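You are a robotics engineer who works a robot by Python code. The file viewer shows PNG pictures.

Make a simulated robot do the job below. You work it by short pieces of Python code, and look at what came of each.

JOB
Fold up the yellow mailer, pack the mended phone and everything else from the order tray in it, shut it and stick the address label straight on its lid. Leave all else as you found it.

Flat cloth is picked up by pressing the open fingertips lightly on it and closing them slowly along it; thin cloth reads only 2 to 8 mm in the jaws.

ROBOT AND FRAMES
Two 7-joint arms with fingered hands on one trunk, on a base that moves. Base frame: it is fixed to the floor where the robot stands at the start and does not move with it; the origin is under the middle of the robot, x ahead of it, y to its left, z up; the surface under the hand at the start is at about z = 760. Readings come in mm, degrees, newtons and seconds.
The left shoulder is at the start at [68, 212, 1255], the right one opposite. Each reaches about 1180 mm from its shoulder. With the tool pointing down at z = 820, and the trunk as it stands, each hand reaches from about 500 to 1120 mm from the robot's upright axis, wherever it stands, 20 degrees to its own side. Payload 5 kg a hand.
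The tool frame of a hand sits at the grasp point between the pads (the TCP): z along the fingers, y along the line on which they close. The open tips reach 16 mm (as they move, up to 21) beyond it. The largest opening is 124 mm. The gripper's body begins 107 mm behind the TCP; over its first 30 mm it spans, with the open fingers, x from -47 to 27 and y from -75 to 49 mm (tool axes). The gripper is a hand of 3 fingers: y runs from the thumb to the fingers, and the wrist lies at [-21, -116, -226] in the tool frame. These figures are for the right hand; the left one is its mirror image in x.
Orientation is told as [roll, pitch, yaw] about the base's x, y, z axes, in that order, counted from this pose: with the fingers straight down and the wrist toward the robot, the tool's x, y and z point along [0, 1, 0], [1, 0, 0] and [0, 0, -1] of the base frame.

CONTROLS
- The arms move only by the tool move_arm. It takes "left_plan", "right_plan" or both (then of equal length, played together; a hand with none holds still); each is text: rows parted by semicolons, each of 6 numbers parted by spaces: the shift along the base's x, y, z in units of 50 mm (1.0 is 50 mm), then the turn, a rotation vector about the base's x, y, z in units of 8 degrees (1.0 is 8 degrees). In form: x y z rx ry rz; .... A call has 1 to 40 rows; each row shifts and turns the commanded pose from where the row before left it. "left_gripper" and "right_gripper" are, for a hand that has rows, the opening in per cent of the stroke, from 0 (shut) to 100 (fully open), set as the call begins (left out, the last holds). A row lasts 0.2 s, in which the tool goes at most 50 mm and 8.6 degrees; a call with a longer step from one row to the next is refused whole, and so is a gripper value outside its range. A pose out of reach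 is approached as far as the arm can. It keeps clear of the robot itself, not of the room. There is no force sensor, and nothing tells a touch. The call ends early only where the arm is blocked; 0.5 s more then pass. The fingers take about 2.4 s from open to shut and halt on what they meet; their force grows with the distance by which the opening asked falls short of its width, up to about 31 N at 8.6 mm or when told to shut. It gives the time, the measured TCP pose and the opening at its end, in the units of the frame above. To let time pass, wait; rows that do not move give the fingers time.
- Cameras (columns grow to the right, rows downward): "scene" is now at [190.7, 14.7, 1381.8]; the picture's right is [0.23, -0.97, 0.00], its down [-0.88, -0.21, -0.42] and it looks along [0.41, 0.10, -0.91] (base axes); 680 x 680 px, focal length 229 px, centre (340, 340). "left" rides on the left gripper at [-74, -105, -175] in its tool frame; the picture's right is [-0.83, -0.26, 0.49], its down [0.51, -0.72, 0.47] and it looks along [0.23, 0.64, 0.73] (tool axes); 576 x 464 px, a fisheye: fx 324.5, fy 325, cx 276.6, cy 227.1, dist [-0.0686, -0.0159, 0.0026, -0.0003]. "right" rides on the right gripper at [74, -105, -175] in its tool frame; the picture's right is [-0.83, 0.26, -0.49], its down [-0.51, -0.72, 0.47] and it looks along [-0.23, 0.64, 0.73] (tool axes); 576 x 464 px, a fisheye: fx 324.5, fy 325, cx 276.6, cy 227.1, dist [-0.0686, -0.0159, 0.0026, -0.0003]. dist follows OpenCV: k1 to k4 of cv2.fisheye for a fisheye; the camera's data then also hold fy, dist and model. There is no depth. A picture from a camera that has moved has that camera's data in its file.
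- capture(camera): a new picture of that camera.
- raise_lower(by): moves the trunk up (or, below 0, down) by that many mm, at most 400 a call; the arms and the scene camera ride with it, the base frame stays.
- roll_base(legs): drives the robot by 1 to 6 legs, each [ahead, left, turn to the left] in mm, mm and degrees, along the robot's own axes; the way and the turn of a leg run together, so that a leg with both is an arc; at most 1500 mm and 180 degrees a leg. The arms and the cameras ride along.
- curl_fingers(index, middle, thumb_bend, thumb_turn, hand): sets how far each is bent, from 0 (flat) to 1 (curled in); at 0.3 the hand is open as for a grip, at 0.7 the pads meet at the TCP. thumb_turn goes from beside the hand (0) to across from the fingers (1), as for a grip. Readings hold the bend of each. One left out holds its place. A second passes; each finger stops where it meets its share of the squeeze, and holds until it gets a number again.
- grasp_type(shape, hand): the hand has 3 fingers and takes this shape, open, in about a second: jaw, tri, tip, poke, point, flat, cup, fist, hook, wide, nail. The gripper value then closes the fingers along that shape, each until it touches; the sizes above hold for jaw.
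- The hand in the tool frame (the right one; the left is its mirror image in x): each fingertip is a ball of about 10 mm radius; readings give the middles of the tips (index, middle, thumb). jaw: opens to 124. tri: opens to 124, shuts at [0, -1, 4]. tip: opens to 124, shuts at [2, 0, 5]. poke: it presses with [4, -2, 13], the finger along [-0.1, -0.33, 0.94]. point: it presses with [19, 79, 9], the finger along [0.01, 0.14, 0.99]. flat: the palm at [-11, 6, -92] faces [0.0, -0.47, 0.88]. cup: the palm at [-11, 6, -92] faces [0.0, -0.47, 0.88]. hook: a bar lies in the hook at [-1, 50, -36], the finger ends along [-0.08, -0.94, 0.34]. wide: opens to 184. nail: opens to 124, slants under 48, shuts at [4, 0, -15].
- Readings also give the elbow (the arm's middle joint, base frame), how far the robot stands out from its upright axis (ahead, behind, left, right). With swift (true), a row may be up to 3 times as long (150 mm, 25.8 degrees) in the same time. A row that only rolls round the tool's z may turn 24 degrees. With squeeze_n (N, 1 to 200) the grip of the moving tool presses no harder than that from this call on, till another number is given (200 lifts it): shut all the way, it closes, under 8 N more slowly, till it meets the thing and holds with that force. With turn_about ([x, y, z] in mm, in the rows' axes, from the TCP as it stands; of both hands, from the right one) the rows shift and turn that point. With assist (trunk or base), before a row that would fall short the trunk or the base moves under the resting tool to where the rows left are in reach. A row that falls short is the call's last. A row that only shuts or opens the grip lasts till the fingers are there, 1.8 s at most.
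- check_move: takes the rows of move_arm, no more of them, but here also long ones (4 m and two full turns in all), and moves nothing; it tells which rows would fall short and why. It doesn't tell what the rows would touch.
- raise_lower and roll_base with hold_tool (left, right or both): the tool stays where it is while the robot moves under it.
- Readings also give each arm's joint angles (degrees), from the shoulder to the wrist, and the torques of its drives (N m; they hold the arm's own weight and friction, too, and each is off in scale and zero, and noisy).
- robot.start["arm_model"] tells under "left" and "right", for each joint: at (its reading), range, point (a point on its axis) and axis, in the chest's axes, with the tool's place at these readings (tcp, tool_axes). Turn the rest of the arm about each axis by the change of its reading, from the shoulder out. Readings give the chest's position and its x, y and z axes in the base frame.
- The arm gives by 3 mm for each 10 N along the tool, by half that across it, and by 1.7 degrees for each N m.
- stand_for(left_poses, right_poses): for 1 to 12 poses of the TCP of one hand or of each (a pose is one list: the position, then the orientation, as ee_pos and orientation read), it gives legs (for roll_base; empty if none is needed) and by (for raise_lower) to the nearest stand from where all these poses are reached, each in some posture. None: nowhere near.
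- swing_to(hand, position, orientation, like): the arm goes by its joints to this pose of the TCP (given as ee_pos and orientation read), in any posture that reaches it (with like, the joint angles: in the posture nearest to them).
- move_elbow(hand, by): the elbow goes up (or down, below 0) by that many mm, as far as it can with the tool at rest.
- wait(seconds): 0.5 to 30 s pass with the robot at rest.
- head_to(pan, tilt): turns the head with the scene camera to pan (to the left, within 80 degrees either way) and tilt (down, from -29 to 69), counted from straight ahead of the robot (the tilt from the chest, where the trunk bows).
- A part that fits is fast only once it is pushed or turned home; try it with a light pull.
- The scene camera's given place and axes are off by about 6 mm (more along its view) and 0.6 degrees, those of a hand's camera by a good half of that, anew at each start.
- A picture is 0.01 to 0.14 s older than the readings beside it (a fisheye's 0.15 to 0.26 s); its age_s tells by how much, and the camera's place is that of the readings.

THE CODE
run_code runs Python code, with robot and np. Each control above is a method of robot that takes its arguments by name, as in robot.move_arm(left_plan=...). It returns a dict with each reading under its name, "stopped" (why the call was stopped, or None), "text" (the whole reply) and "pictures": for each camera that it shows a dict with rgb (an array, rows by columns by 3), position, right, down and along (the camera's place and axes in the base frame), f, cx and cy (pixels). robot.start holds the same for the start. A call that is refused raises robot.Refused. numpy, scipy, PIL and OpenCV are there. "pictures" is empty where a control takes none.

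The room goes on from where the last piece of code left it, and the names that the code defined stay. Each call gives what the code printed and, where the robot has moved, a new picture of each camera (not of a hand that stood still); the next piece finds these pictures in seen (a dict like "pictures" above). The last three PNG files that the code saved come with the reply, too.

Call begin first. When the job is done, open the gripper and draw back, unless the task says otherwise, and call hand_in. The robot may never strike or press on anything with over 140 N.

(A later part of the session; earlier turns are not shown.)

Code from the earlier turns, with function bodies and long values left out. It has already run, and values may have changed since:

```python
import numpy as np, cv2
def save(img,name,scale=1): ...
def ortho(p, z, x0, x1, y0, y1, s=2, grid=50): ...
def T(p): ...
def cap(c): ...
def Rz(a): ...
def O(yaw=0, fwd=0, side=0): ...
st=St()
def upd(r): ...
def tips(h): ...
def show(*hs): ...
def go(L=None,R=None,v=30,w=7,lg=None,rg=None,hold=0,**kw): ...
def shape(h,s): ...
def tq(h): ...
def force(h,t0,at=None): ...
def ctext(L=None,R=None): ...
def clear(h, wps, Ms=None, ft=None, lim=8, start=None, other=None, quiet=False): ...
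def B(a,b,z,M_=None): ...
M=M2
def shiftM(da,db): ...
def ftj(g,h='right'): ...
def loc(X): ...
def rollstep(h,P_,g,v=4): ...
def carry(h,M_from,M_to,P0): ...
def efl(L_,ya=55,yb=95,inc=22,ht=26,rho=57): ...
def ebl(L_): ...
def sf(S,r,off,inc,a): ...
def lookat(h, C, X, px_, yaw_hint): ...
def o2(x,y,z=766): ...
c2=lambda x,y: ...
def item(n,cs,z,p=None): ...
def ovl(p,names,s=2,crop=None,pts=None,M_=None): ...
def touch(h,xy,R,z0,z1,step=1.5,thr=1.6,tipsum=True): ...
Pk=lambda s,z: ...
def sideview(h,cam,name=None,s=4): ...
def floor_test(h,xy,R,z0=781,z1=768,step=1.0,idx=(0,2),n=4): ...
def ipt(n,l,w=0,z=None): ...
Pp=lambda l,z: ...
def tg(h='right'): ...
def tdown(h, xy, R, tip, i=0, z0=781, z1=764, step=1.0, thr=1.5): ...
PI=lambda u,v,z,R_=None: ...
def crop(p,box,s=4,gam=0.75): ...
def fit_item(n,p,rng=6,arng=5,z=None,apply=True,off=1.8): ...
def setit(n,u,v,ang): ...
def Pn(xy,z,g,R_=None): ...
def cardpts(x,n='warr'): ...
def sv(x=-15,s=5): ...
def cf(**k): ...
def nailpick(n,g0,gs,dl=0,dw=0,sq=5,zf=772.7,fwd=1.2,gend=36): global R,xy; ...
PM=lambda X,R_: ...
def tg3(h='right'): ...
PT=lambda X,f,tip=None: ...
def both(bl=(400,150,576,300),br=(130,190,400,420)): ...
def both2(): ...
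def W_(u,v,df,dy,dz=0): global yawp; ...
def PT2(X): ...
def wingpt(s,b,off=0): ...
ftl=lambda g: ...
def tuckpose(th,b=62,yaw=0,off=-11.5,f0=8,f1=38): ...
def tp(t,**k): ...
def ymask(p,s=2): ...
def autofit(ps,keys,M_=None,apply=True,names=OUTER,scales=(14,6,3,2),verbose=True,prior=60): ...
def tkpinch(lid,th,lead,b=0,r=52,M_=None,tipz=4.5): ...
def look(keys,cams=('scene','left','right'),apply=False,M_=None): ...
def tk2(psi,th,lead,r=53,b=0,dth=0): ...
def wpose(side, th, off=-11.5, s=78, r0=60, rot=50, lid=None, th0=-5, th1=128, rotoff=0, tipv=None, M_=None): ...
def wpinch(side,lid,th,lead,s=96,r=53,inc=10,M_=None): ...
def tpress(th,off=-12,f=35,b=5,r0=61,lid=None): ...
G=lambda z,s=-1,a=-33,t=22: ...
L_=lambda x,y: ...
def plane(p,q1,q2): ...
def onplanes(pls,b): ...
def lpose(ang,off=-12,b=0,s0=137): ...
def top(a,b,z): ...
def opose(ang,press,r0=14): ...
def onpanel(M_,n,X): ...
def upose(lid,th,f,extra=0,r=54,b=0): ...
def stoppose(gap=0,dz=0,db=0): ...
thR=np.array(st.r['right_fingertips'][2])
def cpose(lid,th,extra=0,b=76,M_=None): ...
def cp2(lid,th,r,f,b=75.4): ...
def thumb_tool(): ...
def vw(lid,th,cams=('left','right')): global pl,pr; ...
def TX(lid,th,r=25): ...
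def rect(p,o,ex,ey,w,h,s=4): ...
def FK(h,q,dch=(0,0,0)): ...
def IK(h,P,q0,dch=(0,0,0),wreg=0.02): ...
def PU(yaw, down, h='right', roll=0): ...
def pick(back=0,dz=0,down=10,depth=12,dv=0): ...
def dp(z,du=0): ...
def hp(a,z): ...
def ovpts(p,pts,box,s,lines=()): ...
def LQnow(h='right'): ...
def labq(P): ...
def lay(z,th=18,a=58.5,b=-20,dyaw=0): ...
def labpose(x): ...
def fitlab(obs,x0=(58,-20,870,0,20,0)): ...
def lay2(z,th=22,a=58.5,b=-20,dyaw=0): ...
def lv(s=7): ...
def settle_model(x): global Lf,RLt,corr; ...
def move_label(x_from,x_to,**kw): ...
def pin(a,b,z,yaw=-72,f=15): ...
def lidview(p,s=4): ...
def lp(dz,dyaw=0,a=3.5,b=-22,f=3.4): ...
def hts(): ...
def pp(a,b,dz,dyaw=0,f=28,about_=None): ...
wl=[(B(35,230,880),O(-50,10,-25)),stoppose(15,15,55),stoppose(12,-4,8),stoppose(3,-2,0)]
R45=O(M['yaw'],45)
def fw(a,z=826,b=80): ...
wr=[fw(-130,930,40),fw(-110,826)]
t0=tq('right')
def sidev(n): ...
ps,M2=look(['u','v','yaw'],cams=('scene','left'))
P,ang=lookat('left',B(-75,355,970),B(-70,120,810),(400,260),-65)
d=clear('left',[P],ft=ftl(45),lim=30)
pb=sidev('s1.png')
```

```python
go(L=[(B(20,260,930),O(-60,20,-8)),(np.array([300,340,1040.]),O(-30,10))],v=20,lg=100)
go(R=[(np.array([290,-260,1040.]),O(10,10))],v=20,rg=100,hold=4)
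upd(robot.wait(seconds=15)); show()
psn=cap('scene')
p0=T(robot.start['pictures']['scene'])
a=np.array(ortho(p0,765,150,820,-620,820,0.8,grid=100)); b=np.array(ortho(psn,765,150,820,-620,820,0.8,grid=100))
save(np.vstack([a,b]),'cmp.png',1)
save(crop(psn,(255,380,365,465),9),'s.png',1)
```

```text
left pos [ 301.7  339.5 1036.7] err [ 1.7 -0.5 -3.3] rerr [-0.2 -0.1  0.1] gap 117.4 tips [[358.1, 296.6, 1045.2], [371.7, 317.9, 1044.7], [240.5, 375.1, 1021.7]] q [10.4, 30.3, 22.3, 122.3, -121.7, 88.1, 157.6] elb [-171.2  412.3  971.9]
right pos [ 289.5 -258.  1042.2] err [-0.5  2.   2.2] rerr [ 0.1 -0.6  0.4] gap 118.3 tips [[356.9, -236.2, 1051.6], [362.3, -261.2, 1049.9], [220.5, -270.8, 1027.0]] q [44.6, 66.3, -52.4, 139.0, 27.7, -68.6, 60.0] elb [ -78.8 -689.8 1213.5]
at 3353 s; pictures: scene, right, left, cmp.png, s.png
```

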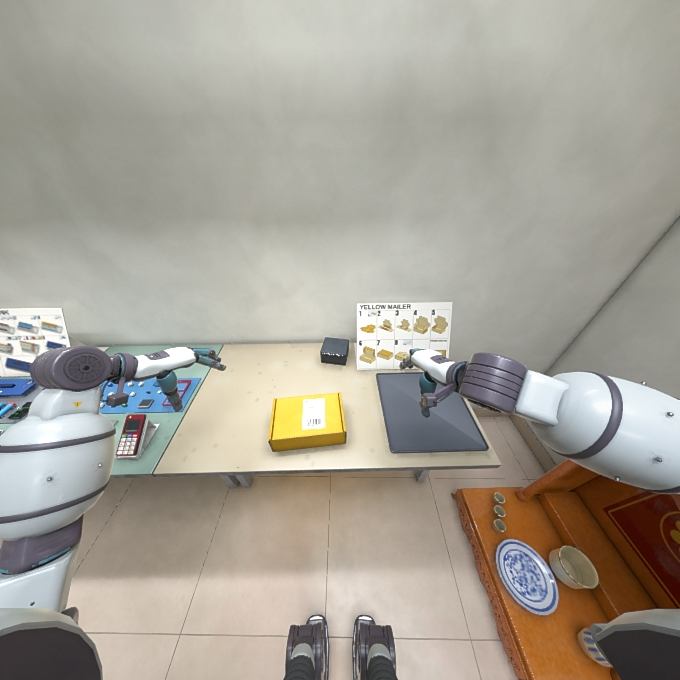

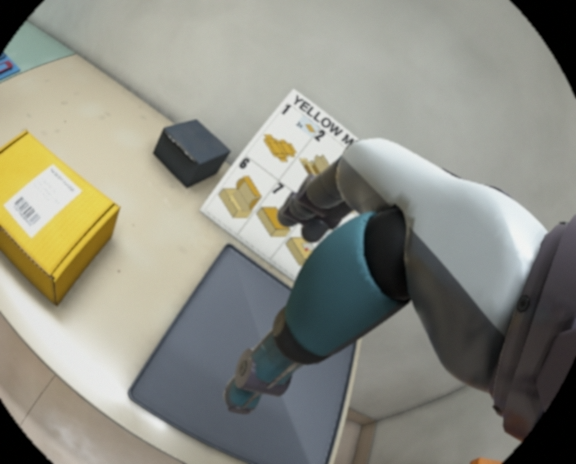

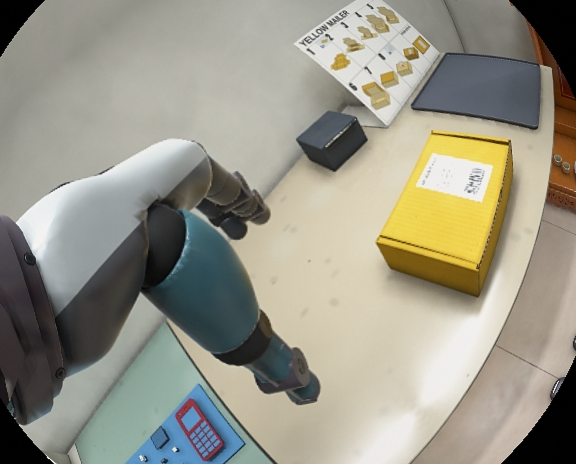

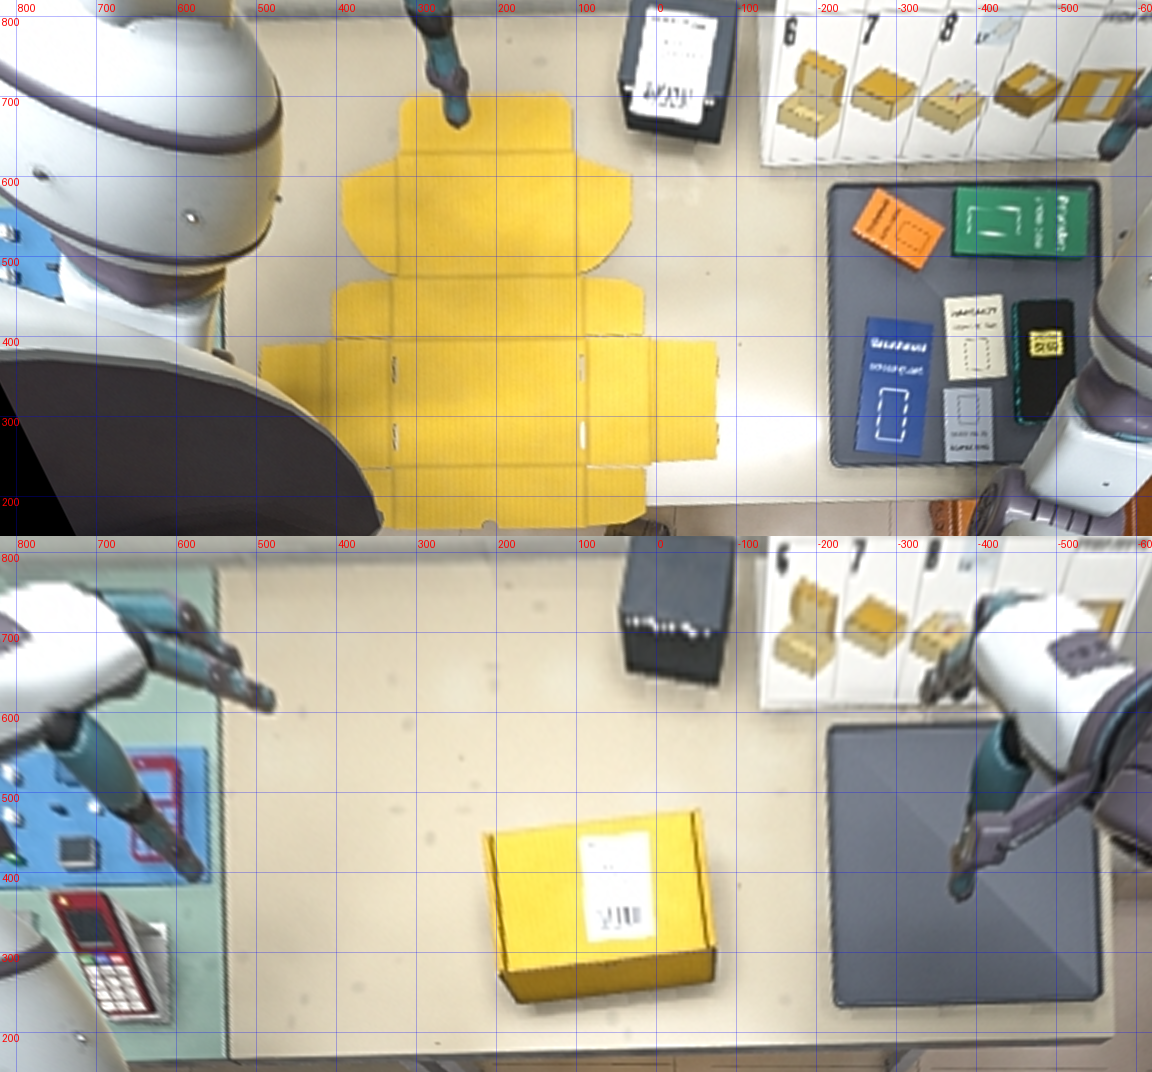

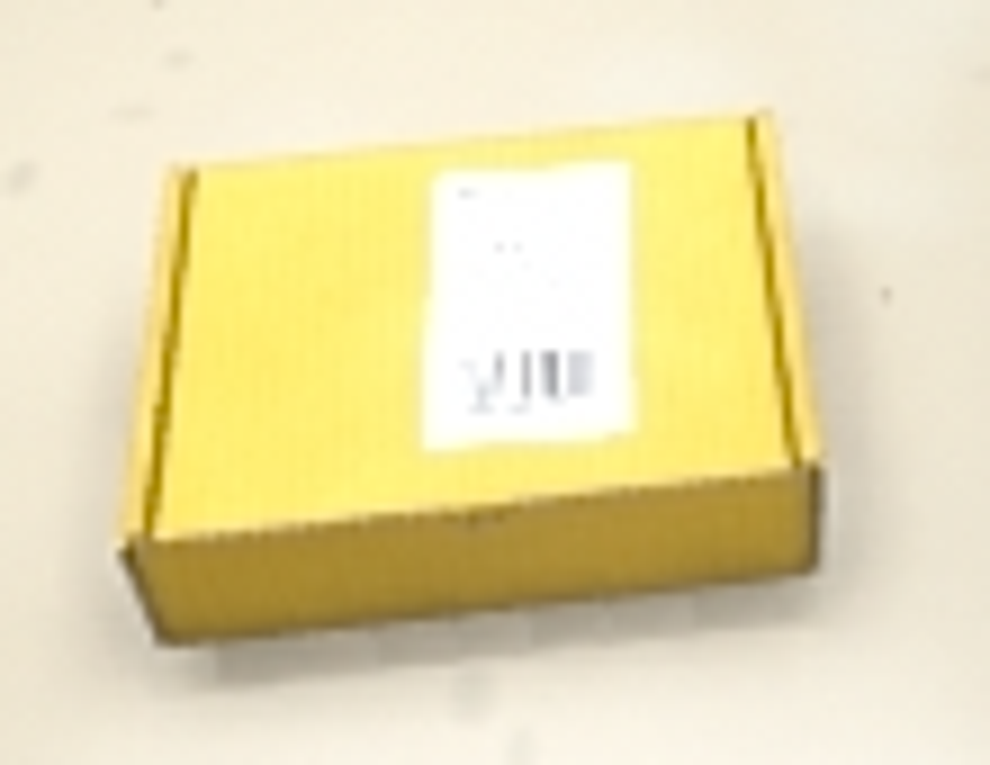

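```python
P=(np.array([300,200,1080.]),O(-30,10)); print(ctext(L=[P]))
go(L=[P],v=15,hold=3); show('left')
p1=cap('scene')
save(np.vstack([np.array(crop(ps[0],(0,330,240,490),4)),np.array(crop(p1,(0,330,240,490),4)),np.array(crop(psn,(0,330,240,490),4))]),'n.png',1)
```

```text
every row is in reach
None
left pos [ 302.   199.4 1076. ] err [ 2.  -0.6 -4. ] rerr [0.1 0.4 0.3] gap 117.4 tips [[358.7, 156.7, 1083.8], [372.2, 178.0, 1083.2], [240.6, 234.9, 1061.8]] q [18.0, 25.6, 7.7, 132.5, -133.3, 94.0, 172.9] elb [-115.1  371.9  959.8]
at 3358 s; pictures: scene, left, n.png
```

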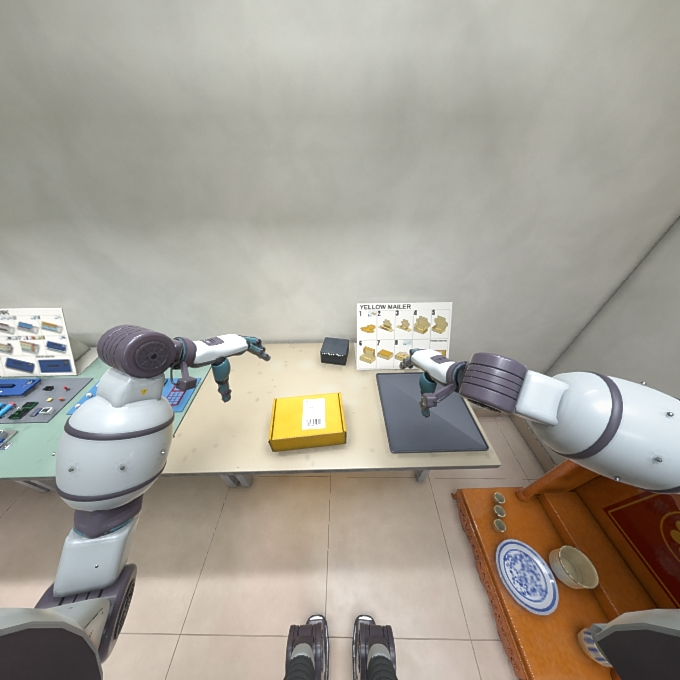

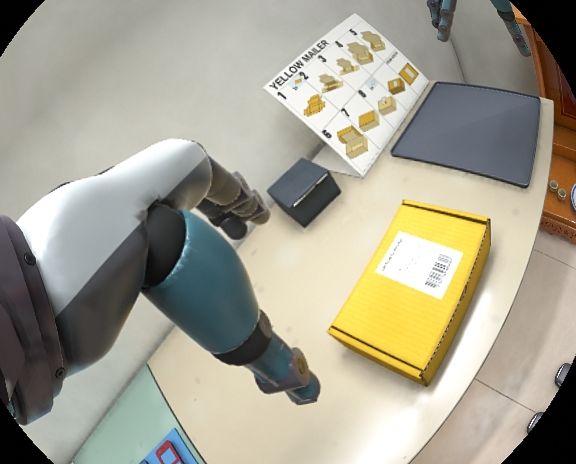

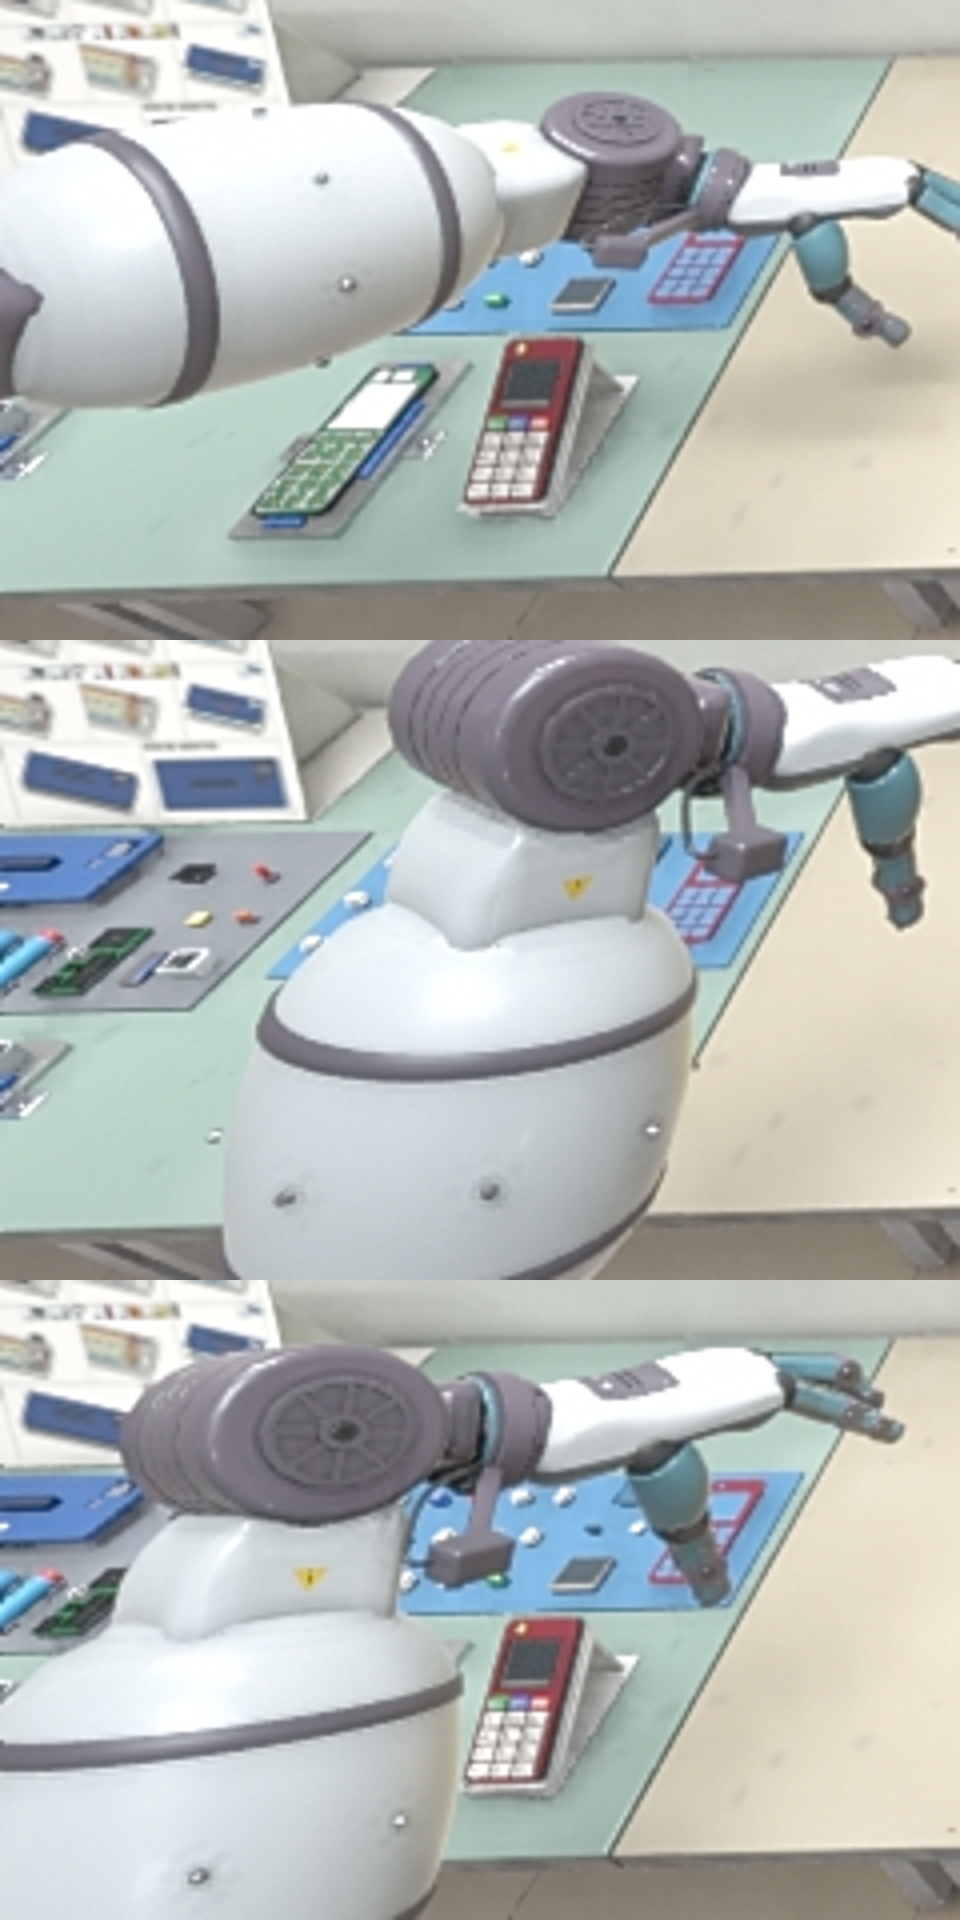

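Request:
hand_in()

```text
Handed in.
```

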